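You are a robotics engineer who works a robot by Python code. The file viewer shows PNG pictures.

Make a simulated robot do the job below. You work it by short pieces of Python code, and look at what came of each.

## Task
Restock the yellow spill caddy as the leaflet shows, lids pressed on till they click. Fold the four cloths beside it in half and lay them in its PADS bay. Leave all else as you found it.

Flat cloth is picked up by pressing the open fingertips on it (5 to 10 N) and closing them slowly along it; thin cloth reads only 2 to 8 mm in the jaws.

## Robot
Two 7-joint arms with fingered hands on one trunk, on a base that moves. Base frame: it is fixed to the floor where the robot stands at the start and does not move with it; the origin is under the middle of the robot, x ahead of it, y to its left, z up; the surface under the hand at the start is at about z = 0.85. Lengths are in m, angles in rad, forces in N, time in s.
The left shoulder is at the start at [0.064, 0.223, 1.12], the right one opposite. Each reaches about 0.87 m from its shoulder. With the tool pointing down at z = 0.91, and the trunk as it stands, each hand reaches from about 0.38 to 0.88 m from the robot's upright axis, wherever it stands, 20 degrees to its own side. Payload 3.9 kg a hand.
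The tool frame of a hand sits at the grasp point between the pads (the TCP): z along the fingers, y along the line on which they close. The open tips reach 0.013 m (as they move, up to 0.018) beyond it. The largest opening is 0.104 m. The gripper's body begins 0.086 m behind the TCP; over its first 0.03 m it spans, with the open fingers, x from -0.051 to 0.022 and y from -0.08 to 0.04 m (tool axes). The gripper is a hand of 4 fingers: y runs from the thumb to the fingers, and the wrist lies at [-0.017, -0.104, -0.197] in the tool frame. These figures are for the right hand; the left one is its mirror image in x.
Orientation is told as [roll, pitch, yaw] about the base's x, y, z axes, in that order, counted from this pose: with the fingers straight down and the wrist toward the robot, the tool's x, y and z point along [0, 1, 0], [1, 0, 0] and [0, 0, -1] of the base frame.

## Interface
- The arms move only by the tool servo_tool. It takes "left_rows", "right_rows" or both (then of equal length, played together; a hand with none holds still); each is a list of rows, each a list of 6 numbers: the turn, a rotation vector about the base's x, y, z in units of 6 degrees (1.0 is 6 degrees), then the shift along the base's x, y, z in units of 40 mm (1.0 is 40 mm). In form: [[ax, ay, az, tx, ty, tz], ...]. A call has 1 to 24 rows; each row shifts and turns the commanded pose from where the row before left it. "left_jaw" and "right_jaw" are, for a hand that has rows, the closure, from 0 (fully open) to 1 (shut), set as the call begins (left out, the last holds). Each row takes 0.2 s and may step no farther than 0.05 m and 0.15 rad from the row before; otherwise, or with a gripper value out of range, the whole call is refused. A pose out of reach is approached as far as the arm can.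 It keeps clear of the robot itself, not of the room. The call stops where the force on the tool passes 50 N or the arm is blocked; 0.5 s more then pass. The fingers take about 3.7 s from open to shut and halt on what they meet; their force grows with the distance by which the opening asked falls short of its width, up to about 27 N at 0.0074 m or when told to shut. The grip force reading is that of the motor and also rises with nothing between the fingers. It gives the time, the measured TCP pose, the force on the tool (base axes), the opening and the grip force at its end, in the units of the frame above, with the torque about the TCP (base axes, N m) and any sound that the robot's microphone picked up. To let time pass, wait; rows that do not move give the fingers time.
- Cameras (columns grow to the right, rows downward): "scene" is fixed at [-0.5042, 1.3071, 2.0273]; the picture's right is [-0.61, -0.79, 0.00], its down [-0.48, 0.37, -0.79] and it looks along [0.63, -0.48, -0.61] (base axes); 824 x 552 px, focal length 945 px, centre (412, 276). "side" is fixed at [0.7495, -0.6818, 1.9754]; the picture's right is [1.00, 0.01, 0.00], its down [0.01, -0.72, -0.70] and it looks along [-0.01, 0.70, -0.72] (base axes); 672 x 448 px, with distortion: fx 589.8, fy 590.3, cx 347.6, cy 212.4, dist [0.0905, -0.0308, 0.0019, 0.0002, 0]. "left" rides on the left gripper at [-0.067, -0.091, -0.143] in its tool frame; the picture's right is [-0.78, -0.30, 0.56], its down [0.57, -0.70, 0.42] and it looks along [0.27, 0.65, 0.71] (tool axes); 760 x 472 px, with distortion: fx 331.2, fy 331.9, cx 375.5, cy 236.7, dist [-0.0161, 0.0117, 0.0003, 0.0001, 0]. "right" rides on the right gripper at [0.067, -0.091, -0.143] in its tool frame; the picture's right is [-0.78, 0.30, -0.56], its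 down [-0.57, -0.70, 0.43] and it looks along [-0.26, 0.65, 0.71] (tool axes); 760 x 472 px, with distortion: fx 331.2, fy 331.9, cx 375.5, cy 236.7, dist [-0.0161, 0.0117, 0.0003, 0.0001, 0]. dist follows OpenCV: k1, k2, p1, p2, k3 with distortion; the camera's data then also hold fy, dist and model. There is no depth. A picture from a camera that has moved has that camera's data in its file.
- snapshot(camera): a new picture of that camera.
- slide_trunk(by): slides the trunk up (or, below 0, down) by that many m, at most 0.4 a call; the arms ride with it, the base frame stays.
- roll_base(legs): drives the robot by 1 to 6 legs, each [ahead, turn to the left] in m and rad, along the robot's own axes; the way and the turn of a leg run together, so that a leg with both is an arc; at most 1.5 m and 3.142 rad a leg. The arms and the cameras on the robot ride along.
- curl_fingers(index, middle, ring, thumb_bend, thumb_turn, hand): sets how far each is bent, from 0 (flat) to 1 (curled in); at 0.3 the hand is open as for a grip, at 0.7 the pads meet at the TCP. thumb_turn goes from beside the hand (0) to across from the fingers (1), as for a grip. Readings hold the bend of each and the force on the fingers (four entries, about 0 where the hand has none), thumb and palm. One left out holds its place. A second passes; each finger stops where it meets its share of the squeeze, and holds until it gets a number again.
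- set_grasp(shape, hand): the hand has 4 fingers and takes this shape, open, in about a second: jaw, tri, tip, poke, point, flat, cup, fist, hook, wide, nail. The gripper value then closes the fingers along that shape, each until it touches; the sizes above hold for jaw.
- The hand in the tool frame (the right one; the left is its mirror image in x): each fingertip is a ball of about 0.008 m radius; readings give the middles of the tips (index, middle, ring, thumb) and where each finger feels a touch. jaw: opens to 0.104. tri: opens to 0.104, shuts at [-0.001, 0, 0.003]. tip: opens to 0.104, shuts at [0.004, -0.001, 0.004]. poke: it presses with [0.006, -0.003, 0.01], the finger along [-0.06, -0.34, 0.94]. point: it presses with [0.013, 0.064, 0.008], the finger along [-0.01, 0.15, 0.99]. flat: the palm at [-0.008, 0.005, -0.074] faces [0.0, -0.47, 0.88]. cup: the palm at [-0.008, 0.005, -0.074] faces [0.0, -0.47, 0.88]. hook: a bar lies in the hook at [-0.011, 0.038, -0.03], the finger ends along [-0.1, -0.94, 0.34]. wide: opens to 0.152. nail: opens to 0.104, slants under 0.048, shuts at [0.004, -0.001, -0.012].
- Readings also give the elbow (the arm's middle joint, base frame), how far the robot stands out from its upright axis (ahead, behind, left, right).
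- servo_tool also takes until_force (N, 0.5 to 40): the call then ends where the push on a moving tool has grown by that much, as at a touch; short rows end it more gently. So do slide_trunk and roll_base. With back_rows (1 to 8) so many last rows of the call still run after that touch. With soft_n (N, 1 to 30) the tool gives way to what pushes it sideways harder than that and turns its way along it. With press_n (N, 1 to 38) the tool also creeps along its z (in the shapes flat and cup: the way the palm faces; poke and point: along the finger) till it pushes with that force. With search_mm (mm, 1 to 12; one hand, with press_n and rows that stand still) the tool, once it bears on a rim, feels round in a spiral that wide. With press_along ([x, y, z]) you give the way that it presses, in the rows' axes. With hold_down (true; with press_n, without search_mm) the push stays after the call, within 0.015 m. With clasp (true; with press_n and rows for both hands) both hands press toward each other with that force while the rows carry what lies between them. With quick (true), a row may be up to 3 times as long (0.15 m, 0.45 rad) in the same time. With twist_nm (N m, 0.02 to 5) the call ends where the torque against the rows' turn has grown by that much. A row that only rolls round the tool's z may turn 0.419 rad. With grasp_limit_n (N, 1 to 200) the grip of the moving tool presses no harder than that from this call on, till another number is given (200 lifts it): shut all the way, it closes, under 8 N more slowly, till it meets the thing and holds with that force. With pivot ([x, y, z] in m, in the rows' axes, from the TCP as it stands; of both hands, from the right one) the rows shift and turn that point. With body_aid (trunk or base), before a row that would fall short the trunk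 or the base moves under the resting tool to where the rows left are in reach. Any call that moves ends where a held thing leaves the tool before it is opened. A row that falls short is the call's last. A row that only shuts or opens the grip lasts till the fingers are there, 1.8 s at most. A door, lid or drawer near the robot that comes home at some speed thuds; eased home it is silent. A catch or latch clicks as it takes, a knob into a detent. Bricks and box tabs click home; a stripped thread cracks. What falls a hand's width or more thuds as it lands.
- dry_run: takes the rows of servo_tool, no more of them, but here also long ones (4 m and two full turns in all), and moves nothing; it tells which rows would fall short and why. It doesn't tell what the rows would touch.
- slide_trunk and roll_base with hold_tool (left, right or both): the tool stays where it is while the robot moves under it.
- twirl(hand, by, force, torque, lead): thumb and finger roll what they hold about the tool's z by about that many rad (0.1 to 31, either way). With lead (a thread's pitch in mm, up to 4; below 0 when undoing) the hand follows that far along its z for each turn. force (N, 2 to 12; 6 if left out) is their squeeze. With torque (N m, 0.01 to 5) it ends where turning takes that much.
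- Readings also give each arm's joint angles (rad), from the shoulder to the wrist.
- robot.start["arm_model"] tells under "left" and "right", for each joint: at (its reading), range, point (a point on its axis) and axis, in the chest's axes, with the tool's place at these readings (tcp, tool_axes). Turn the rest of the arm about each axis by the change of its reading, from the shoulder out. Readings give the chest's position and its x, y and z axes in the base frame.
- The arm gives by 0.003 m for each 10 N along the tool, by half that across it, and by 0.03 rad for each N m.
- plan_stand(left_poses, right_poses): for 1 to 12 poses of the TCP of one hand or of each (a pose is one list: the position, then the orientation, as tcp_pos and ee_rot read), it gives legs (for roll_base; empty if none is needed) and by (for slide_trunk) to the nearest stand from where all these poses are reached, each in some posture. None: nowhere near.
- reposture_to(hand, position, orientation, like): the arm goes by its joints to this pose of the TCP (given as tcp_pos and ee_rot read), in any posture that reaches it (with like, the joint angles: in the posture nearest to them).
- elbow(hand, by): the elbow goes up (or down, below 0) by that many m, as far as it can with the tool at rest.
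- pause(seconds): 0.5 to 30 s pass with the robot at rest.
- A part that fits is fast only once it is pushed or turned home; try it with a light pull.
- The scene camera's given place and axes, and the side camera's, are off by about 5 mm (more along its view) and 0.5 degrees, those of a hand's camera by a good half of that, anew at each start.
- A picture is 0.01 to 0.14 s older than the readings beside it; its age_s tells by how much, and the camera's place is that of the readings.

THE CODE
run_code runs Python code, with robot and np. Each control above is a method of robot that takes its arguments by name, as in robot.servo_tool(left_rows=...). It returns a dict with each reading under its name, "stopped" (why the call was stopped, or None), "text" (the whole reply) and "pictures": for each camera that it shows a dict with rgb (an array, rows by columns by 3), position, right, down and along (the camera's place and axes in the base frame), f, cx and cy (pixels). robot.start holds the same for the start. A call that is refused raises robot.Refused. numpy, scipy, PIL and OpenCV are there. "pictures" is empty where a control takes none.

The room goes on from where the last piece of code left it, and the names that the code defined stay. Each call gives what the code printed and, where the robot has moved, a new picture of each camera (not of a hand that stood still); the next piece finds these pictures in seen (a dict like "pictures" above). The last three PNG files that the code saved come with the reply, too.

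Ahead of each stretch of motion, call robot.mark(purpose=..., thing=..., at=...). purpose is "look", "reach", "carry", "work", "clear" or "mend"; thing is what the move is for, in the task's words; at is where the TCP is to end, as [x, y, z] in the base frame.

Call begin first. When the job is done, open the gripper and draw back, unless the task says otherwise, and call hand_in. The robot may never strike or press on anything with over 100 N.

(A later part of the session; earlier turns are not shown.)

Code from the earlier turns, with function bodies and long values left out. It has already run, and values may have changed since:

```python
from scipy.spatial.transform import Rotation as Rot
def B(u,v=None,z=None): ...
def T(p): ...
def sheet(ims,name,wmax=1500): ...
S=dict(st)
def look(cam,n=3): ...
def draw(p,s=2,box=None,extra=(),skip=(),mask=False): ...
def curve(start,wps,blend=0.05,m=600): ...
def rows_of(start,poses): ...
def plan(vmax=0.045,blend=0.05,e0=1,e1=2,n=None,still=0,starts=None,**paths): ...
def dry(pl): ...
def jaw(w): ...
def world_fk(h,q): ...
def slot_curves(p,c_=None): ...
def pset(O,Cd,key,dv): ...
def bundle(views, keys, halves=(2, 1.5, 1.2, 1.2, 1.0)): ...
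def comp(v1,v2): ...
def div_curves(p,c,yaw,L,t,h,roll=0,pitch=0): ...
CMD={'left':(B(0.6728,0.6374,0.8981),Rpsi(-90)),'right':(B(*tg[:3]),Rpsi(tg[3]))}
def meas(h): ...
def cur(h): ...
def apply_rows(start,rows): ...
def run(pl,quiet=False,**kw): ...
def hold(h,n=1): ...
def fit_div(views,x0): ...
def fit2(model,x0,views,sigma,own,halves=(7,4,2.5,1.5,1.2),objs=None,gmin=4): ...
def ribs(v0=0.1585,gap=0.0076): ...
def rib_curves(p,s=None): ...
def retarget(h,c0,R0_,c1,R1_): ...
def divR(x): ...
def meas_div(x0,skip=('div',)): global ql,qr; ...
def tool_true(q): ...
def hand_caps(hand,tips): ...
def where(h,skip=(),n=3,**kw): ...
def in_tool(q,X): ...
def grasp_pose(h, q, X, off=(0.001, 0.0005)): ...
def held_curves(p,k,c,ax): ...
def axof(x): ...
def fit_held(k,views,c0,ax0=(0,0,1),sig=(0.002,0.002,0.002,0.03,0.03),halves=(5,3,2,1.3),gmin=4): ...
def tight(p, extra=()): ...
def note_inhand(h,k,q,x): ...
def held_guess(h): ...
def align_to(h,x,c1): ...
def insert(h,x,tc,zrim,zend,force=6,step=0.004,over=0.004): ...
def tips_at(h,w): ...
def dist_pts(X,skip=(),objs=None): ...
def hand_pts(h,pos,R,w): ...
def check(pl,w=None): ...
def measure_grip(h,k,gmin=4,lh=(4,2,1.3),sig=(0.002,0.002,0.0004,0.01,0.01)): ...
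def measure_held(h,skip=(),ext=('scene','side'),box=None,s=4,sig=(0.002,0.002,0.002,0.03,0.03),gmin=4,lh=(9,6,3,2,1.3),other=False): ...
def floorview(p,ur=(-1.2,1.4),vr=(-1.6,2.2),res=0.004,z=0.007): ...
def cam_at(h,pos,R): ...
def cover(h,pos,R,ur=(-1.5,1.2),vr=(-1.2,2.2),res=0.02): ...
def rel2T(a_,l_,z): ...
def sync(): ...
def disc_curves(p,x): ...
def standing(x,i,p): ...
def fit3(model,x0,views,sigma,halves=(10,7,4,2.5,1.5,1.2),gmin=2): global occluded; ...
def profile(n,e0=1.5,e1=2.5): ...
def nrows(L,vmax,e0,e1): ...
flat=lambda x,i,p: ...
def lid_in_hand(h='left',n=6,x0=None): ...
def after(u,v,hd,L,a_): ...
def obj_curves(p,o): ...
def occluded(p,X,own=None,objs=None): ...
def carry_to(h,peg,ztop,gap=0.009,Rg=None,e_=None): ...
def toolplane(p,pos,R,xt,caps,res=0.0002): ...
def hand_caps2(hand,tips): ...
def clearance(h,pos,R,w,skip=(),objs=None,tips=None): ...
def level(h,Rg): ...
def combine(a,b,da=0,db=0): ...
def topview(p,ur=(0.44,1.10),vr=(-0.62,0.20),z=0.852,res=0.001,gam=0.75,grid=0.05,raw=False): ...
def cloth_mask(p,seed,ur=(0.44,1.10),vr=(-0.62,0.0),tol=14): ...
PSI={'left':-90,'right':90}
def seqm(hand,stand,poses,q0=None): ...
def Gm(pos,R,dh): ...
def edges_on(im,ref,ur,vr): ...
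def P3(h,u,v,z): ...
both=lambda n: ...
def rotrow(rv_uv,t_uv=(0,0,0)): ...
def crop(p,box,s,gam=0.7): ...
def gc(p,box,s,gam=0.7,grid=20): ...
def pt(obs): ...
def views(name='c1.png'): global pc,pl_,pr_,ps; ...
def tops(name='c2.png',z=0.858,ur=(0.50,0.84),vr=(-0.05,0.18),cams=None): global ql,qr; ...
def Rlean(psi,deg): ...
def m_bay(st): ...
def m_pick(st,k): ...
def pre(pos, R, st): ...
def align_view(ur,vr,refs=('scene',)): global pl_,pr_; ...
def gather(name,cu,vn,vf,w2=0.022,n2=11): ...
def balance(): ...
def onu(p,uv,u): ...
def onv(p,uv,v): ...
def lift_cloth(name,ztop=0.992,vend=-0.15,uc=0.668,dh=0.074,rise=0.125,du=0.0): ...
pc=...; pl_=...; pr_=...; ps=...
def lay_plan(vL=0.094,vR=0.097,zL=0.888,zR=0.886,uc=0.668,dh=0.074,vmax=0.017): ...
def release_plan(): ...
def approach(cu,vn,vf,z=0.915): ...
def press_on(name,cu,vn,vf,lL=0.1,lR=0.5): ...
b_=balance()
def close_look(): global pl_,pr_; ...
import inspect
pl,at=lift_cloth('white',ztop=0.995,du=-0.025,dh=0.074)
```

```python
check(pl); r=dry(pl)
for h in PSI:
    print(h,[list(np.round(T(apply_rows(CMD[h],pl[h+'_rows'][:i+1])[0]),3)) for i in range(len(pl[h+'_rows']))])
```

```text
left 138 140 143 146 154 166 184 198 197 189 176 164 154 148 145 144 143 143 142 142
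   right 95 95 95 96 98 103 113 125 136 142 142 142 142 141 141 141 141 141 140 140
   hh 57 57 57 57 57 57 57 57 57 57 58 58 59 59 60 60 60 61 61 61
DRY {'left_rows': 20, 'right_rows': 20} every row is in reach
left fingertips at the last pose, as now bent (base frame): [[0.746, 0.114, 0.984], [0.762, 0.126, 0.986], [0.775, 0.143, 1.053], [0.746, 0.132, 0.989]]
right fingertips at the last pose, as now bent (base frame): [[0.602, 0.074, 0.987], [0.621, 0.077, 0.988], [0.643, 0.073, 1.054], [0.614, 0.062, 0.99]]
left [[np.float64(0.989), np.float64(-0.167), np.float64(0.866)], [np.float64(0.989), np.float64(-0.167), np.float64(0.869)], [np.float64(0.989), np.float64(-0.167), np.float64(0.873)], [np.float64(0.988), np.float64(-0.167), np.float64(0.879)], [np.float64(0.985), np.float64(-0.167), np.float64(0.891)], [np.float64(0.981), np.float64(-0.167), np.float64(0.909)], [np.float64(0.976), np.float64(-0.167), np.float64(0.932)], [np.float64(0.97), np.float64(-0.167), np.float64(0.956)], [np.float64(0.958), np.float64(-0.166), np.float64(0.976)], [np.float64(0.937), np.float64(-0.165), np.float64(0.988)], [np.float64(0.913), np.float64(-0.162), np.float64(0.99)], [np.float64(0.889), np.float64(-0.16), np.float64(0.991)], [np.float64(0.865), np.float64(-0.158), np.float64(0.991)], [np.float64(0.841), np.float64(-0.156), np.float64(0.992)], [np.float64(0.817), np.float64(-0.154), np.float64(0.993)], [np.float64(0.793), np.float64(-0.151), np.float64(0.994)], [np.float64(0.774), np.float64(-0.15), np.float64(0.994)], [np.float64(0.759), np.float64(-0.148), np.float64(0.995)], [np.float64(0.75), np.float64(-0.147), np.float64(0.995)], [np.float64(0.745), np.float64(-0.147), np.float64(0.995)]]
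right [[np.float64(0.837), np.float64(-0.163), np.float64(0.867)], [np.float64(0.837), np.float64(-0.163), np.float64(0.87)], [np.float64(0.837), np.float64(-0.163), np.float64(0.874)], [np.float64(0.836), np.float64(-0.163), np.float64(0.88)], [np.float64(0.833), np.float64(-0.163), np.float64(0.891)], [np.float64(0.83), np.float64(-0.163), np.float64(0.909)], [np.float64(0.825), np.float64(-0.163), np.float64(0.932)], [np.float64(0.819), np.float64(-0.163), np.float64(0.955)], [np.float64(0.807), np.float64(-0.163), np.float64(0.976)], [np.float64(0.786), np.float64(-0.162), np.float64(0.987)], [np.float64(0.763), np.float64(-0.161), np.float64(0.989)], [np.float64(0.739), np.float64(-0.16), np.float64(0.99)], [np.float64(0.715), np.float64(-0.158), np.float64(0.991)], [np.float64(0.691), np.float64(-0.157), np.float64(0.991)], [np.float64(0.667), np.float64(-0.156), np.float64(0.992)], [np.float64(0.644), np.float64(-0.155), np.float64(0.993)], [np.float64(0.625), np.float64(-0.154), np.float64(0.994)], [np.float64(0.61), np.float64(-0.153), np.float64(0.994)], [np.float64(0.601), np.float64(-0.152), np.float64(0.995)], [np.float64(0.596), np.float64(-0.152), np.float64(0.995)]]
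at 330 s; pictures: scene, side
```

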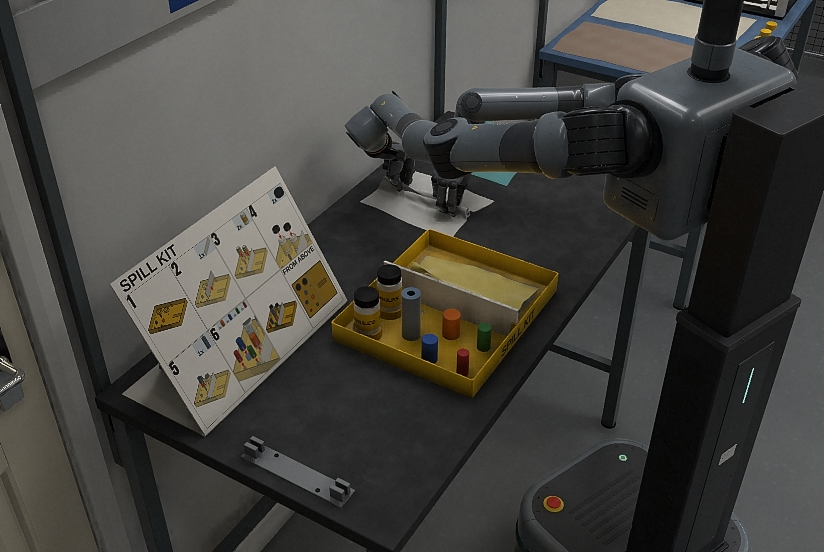

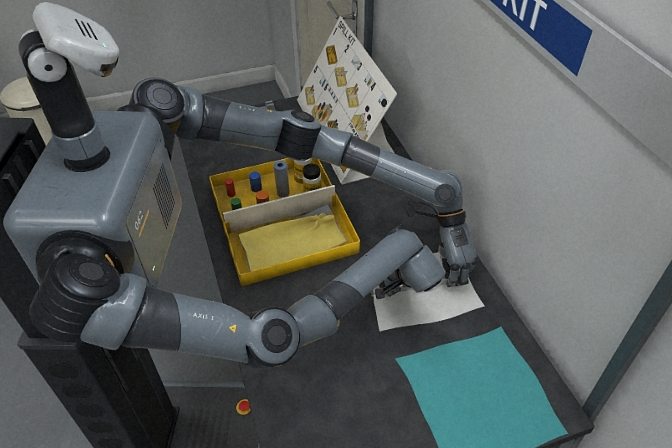

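```python
pl,at=lift_cloth('white',ztop=0.997,du=-0.025,dh=0.073)
robot.mark(purpose='carry',thing='white cloth',at=list(map(float,at)))
r=run(pl)
views()
```

```text
left t334.3 uvz [ 0.7452 -0.1452  0.9911] rpy [ -0.3   0.6 -89.8] F [-0.4  0.   0.2] M [ 0.02 -0.07  0.02] w 0.0066 g 10.3 [0.0, 0.0, 0.0, 0.0, 0.0, 0.0] q [ 0.87  1.28 -1.07  2.28  1.34 -0.82 -0.01] el [0.67 0.29 1.24]
right t334.3 uvz [ 0.5985 -0.1553  0.9914] rpy [ 0.1  1.  90.2] F [ 0.1 -0.  -0.5] M [0.02 0.02 0.02] w 0.0069 g 10.2 [0.1, 0.0, 0.1, 0.0, 0.0, 0.1] q [ 0.64  0.74 -0.87  2.35  1.36 -1.36 -0.49] el [ 0.38 -0.51  1.11]
  | left joints allow a turn about the tool's z of: [2.793, -1.222]
  | right joints allow a turn about the tool's z of: [1.222, -1.571]
  (left: aim taken from the reading; it differed by [ 0.0012  0.0018 -0.0059])
  (right: aim taken from the reading; it differed by [ 0.0015 -0.0033 -0.0056])
at 335 s; pictures: scene, right, left, side, c1.png
```

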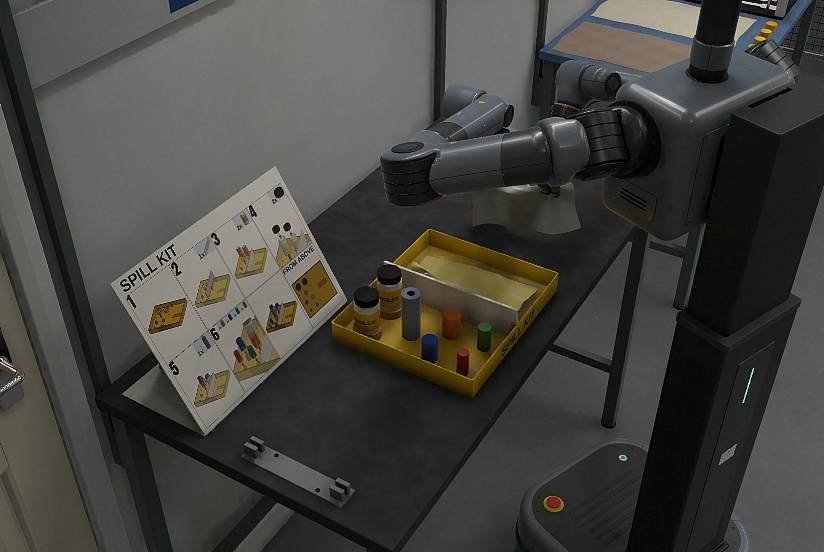

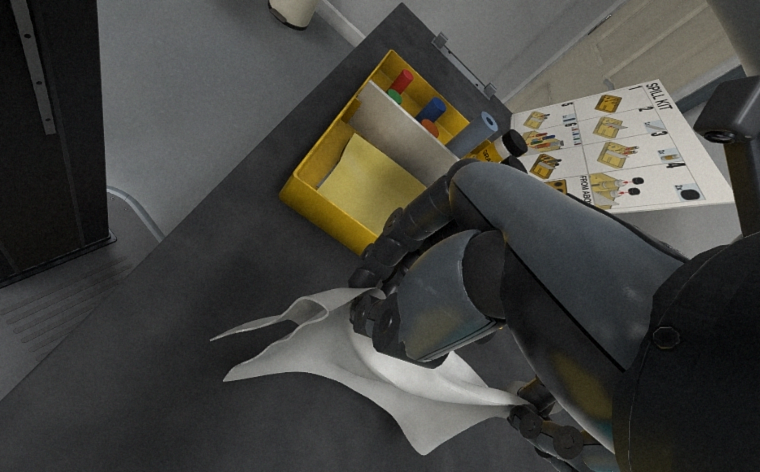

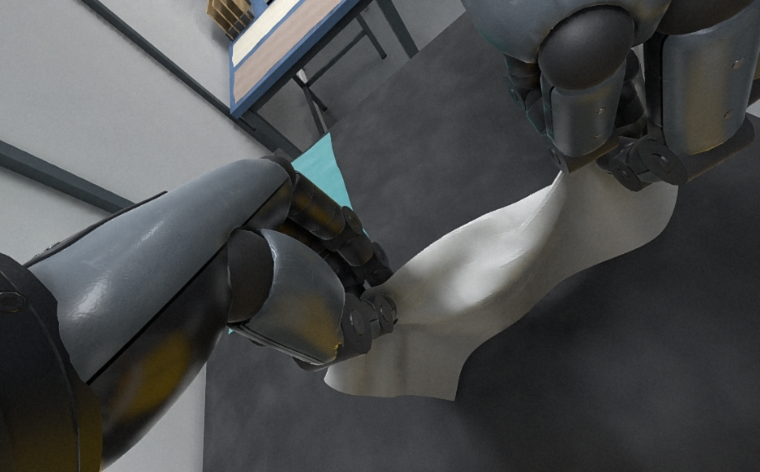

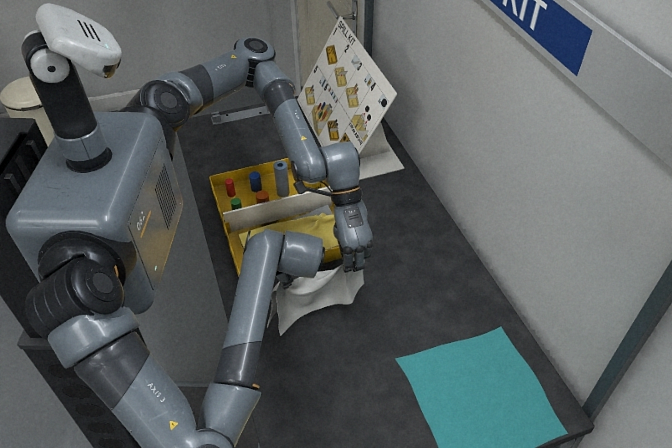

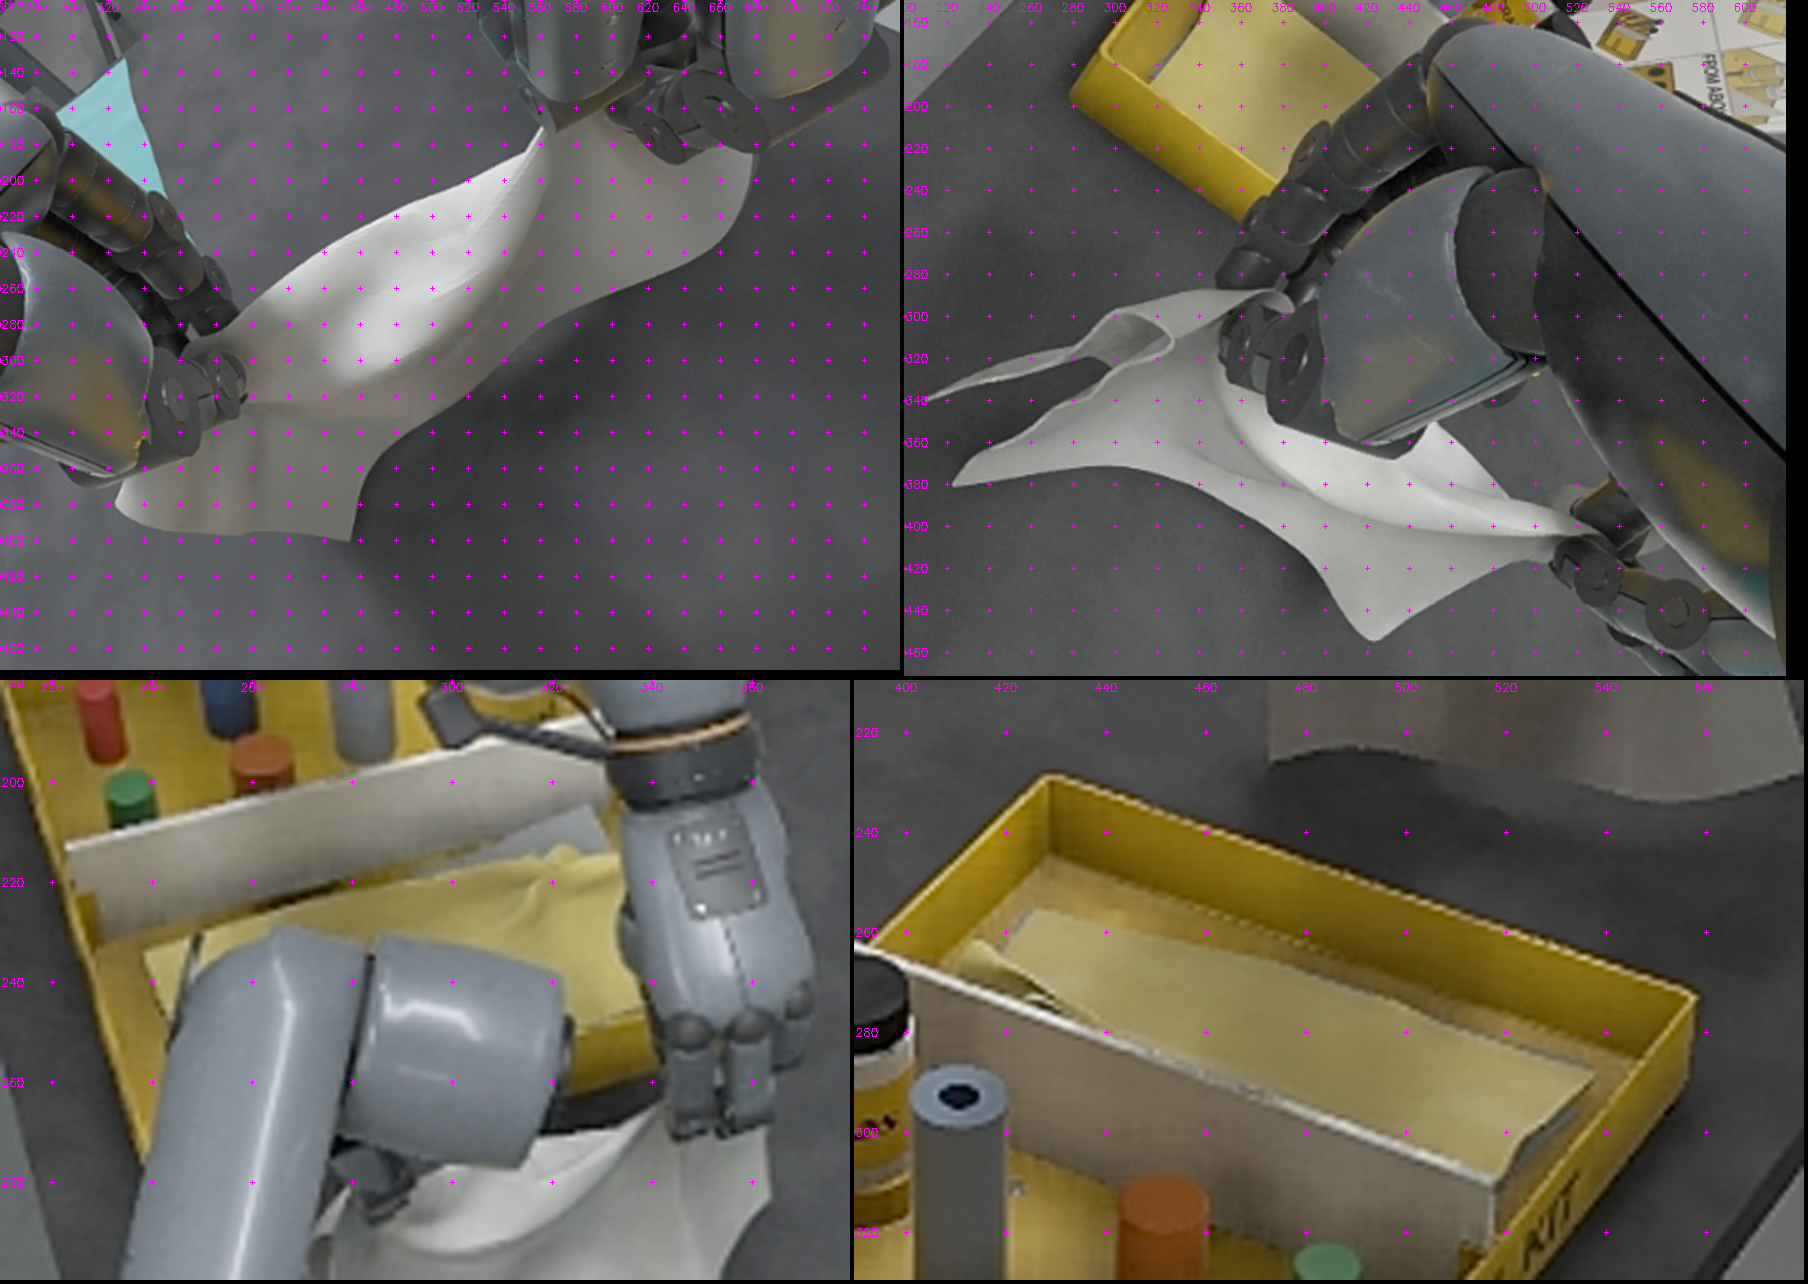

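```python
sheet([gc(ps,(255,250,385,345),7),gc(pc,(460,170,600,250),7)],'c2.png',1900)
```

```text
at 335 s; pictures: c2.png
```

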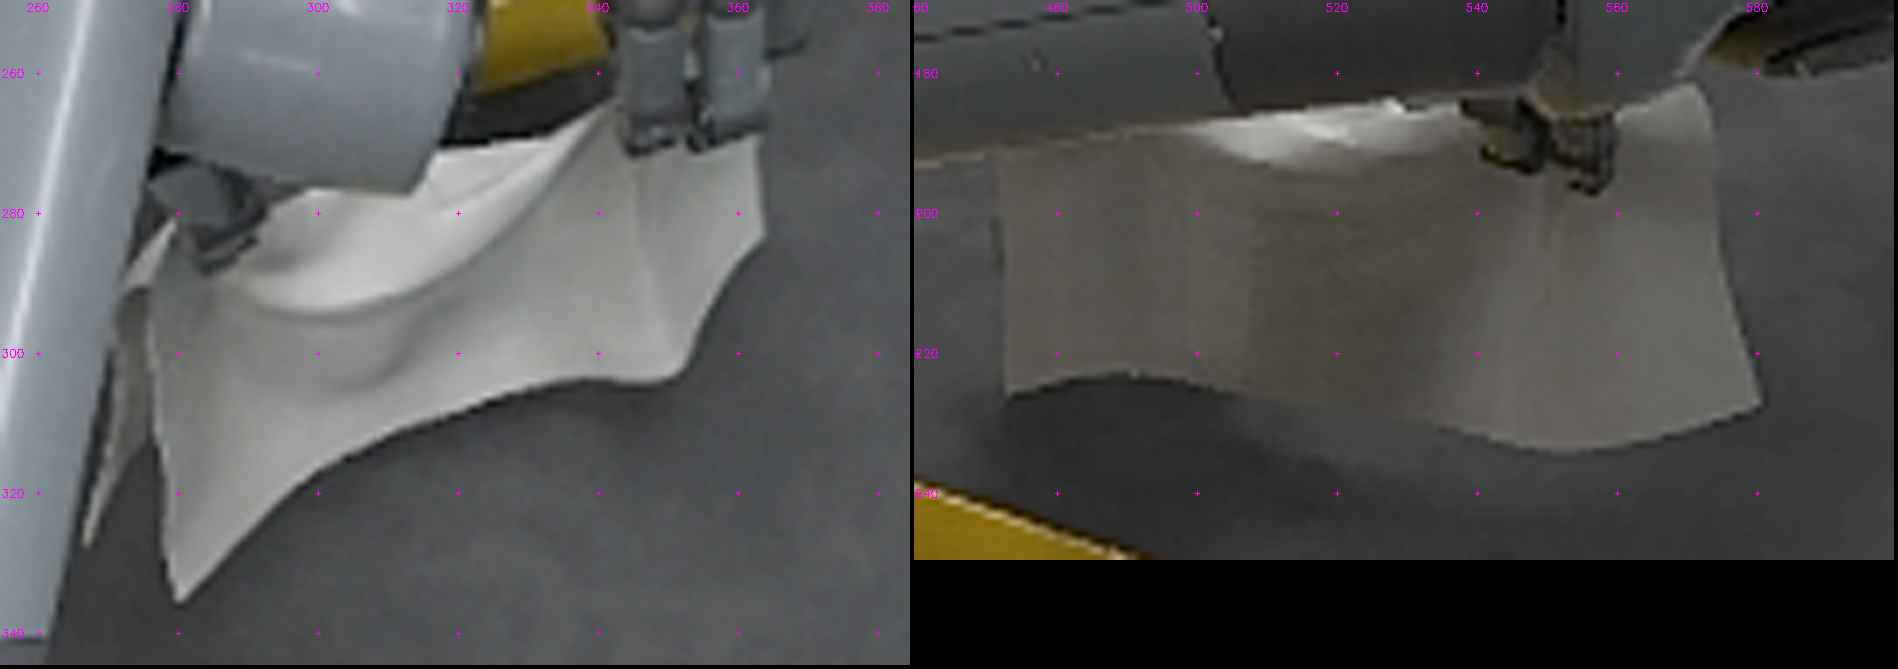

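```python
print('near +v'); pt([(pr_,(210,340)),(pc,(580.7,227.5)),(ps,(266.5,328))])
print('near -v'); pt([(pr_,(223,381)),(ps,(280,336))])
print('far +v'); pt([(pl_,(454,400)),(pc,(472.6,226))])
print('far bulge'); pt([(pr_,(423,454)),(ps,(351,303))])
print('far -v?'); pt([(pr_,(452,350)),(ps,(364,283.5))])
print('far -v?'); pt([(pl_,(454,400)),(ps,(364,283.5))])
print('far fold end'); pt([(pl_,(324,380)),(ps,(363,269))])
print('near fold end'); pt([(pr_,(300,298)),(pc,(571,182))])
```

```text
near +v
[ 0.5438 -0.1887  0.8977] [[0.1, -0.4], [0.1, -0.5], [0.7, 1.2]]
near -v
[ 0.5667 -0.2031  0.8804] [[-0.0, -0.0], [0.1, -0.0]]
far +v
[ 0.7686 -0.1131  0.8672] [[0.9, -0.7], [-3.0, -1.1]]
far bulge
[ 0.7343 -0.1854  0.8901] [[0.5, -0.2], [-0.3, 1.3]]
far -v?
[ 0.8239 -0.0356  0.7895] [[-4.7, 4.5], [-1.0, -11.9]]
far -v?
[ 0.7782 -0.117   0.8478] [[-2.2, 1.1], [-6.1, 3.5]]
far fold end
[ 0.8066 -0.136   0.9661] [[3.7, -2.0], [10.7, -11.5]]
near fold end
[ 0.5614 -0.1805  1.001 ] [[1.3, 0.4], [5.7, 2.8]]
at 335 s; pictures: none, as the robot has not moved
```

```python
pl,at=lay_plan(vL=0.094,vR=0.098,zL=0.894,zR=0.891,dh=0.0742)
check(pl); r=dry(pl)
if 'every row is in reach' in r['text']:
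    robot.mark(purpose='carry',thing='white cloth',at=list(map(float,at)))
    r=run(pl)
    views(); tops(z=0.864)
```

```text
left 133 123 106 90 74 59 44 32 25 22 17:wall 19:wall 24 33 43 40 28 20:div 16:div
   right 135 124 108 92 76 62 49 37 28 24 20:wall 20:wall 28 36 47 32 20:div 12:div 9:div
   hh 62 61 60 58 57 57 57 57 57 57 58 58 59 59 59 60 60 60 60
DRY {'left_rows': 19, 'right_rows': 19} every row is in reach
left fingertips at the last pose, as now bent (base frame): [[0.658, 0.342, 0.891], [0.675, 0.352, 0.892], [0.688, 0.369, 0.958], [0.66, 0.358, 0.894]]
right fingertips at the last pose, as now bent (base frame): [[0.512, 0.307, 0.888], [0.531, 0.311, 0.888], [0.553, 0.306, 0.955], [0.524, 0.295, 0.891]]
left t339.3 uvz [0.7453 0.0975 0.8947] rpy [  0.1  -0.2 -90.2] F [-0.  -0.3  0.1] M [ 0.04 -0.03 -0.02] w 0.0066 g 10.2 [0.0, 0.1, 0.1, 0.1, 0.0, 0.0] q [ 0.5   1.82 -1.09  2.22  2.16 -0.49 -1.15] el [0.57 0.37 1.33]
right t339.3 uvz [0.5953 0.0961 0.8909] rpy [ 0.1 -0.2 89.8] F [-0.1 -0.2 -0.6] M [ 0.05 -0.01 -0.01] w 0.0069 g 10.0 [0.0, 0.1, 0.0, 0.1, 0.0, 0.0] q [ 0.71  0.04 -1.36  1.79  0.85 -1.14 -0.24] el [ 0.46 -0.32  1.05]
  | left joints allow a turn about the tool's z of: [2.793, -0.175]
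  | right joints allow a turn about the tool's z of: [0.698, -1.047]
left (10, 0.74, 0.3) true-told [0. 0. 0.]
right (151, 0.29, 0.85) true-told [-0.0006  0.0056  0.0075]
at 339 s; pictures: scene, right, left, side, c1.png, c2.png
```

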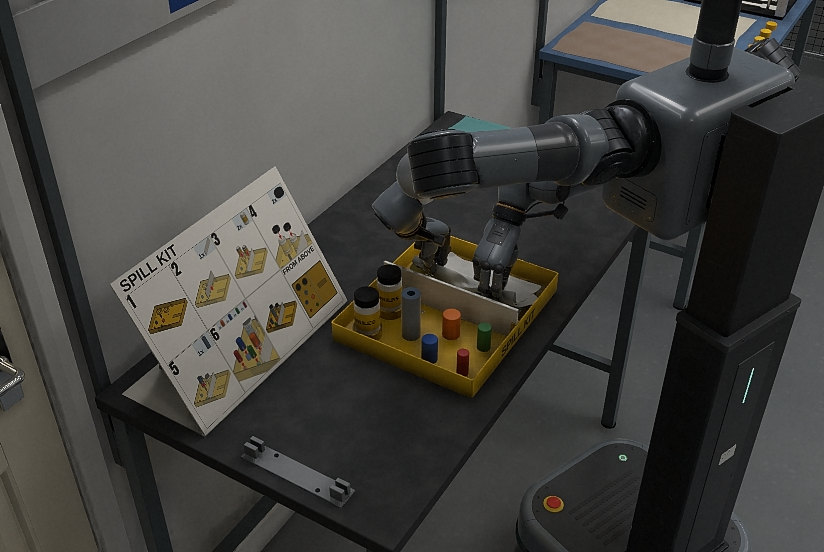

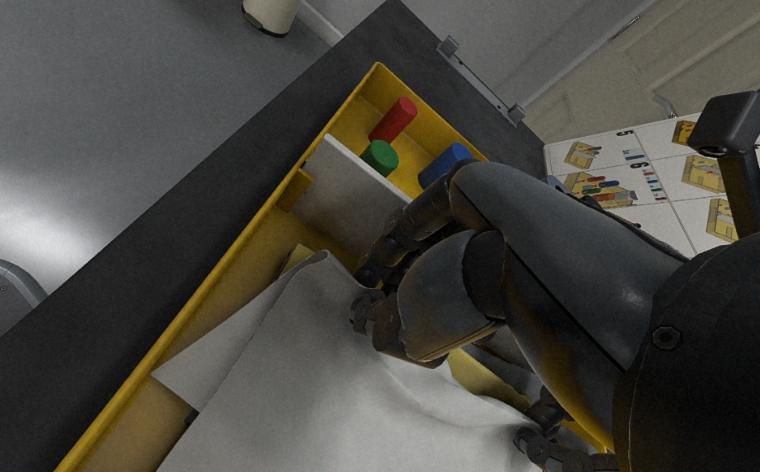

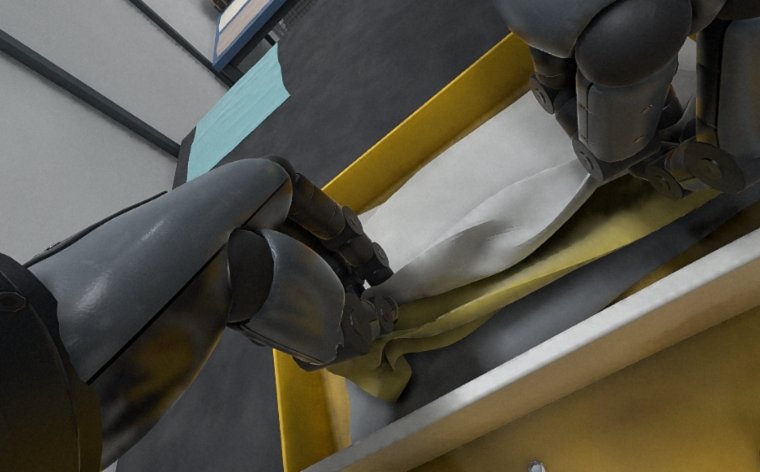

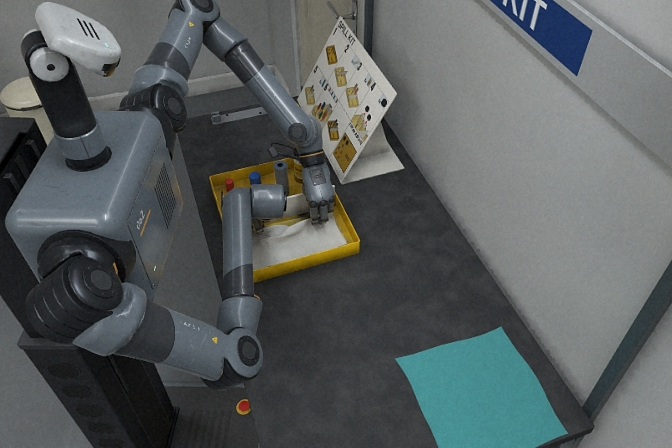

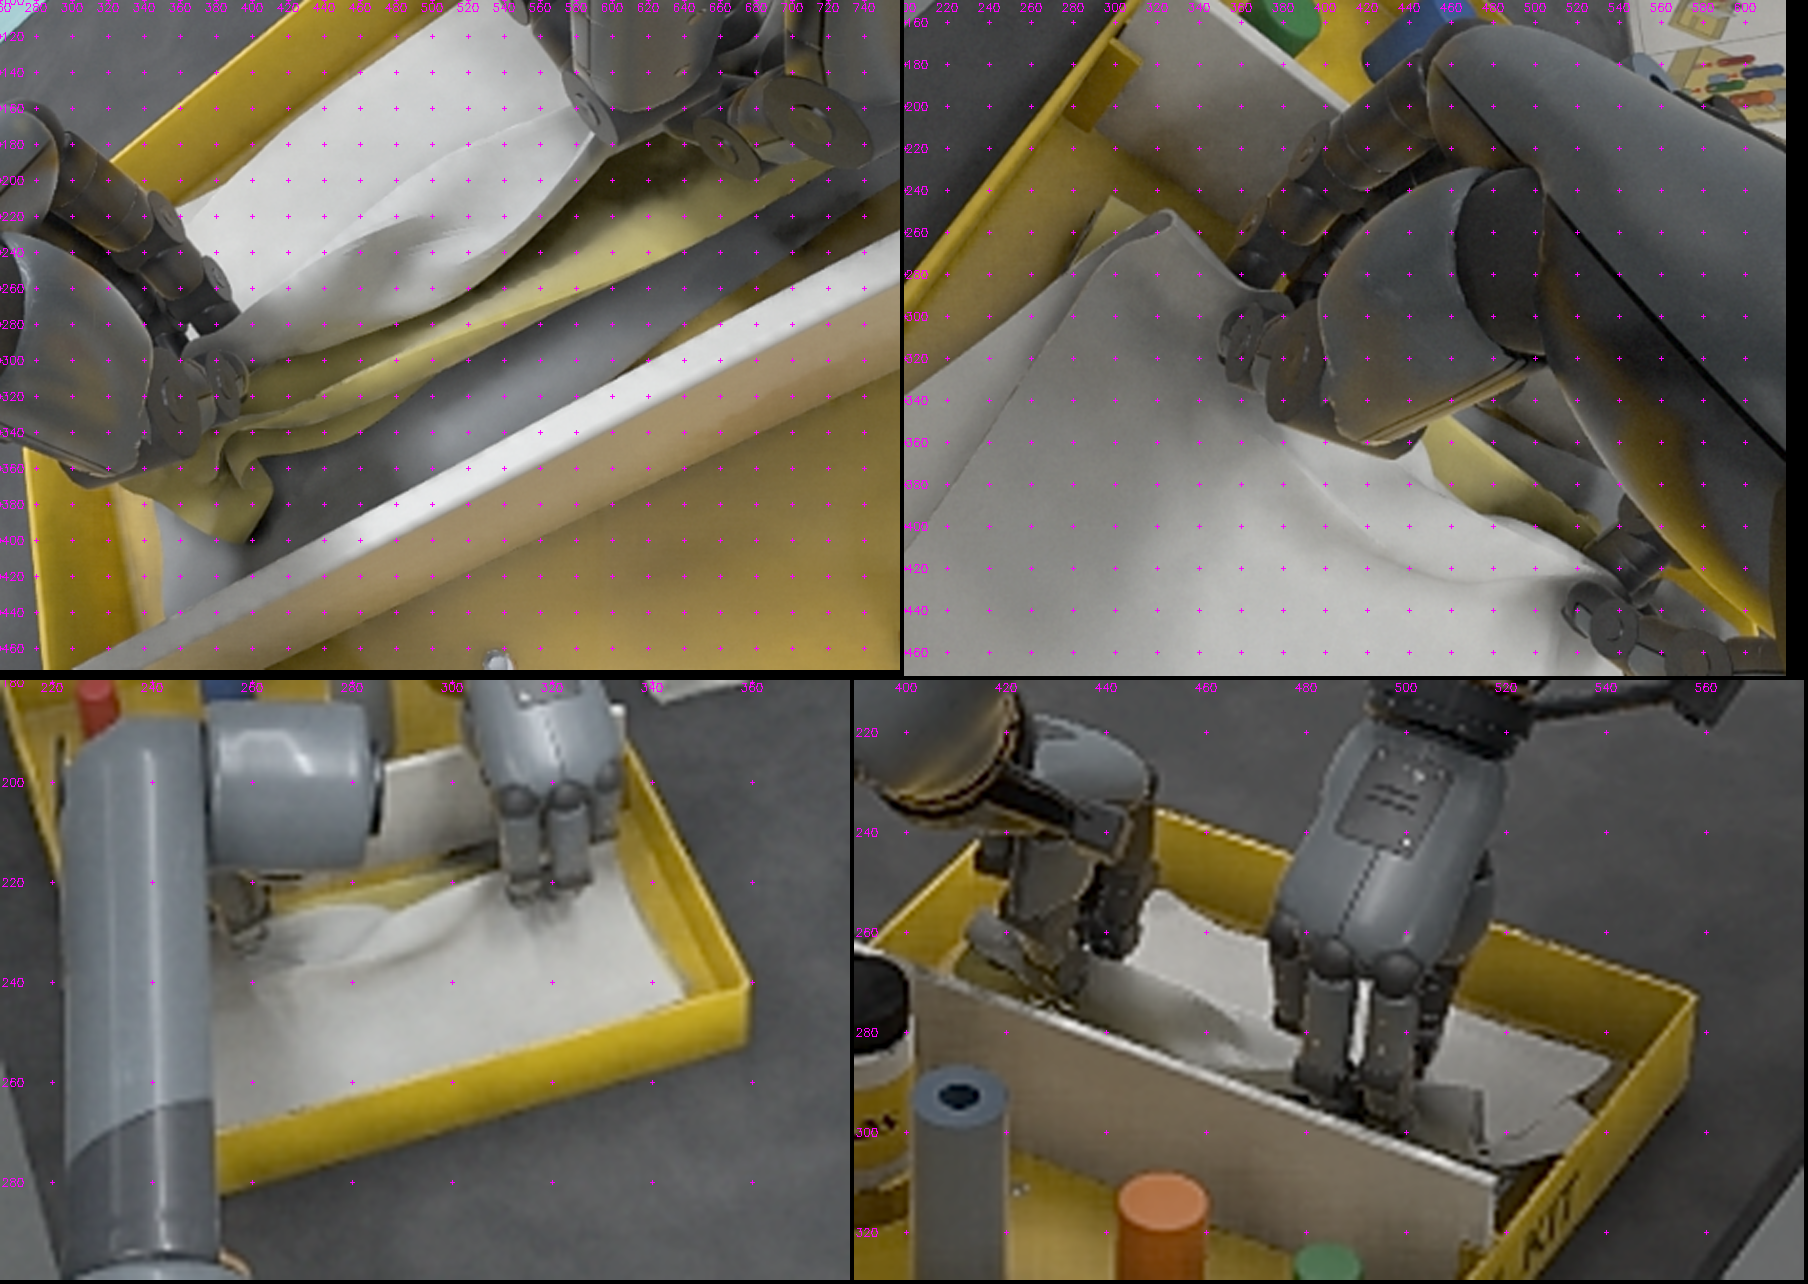

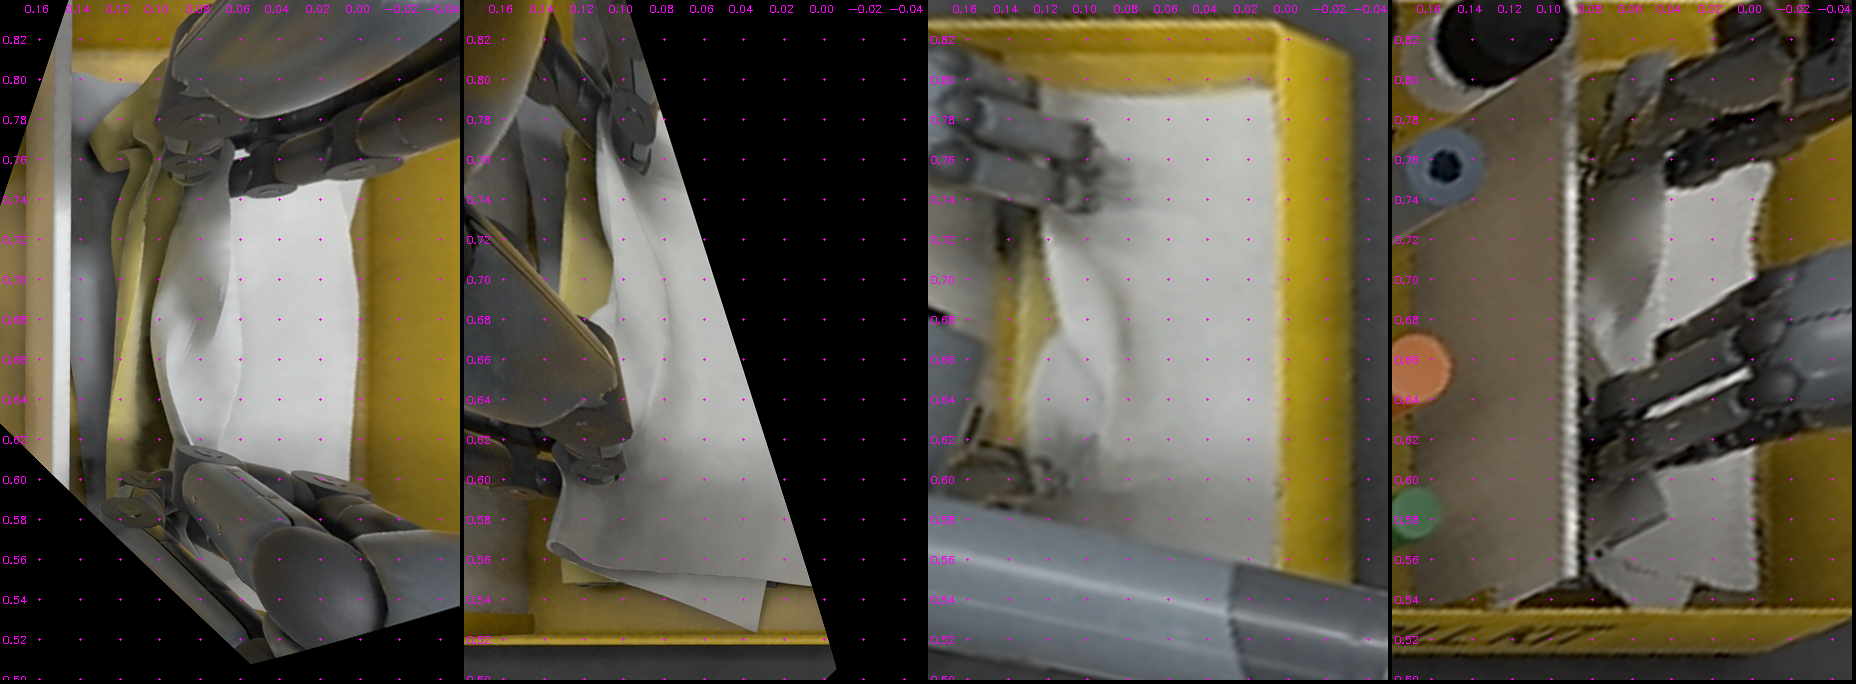

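```python
h='right'; p_,R_=CMD[h]
Q8=Rot.from_rotvec(B(np.radians(8),0,0)).as_matrix()@R_; Q14=Rot.from_rotvec(B(np.radians(14),0,0)).as_matrix()@R_
a={h+'_rows':rows_of(CMD[h],[(p_+B(0.002*(i+1)/3,0,-0.001*(i+1)),Rot.from_rotvec(B(np.radians(8*(i+1)/3),0,0)).as_matrix()@R_) for i in range(3)])}
p1=p_+B(0.002,0,-0.003)
b=plan(n=6,e0=2,e1=2,starts={h:(p1,Q8)},right=[(p1+B(0,0.003,0.016),Q8,0.01),(p1+B(-0.002,0.008,0.030),Q14)])
pl={'right_rows':a['right_rows']+b['right_rows']}
check(pl,{'right':0.018}); r=dry(pl)
robot.mark(purpose='mend',thing='white cloth',at=list(map(float,p1+B(-0.002,0.008,0.030))))
r=run(pl,right_jaw=jaw(0.018))
views(); tops(z=0.864)
```

```text
right 8:div 10:div 11:div 11:div 12:div 15:div 16:div 16:div 16:div
   hh 62 65 68 65 60 57 56 56 56
DRY {'right_rows': 9} every row is in reach
right fingertips at the last pose, as now bent (base frame): [[0.509, 0.315, 0.918], [0.528, 0.319, 0.917], [0.555, 0.299, 0.979], [0.521, 0.303, 0.917]]
right t341.3 uvz [0.5956 0.104  0.9176] rpy [ -0.1 -14.   89.9] F [ 0.  -0.2 -0.5] M [ 0.07  0.02 -0.01] w 0.0171 g 0.0 [0.0, 0.0, 0.1, 0.1, 0.0, 0.0] q [ 0.62  0.12 -1.3   1.88  0.93 -0.98 -0.36] el [ 0.43 -0.35  1.04]
  | right joints allow a turn about the tool's z of: [0.698, -1.396]
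left (11, 0.7, 0.27) true-told [0. 0. 0.]
right (148, 0.29, 0.91) true-told [0.     0.004  0.0076]
at 341 s; pictures: scene, right, side, c1.png, c2.png
```

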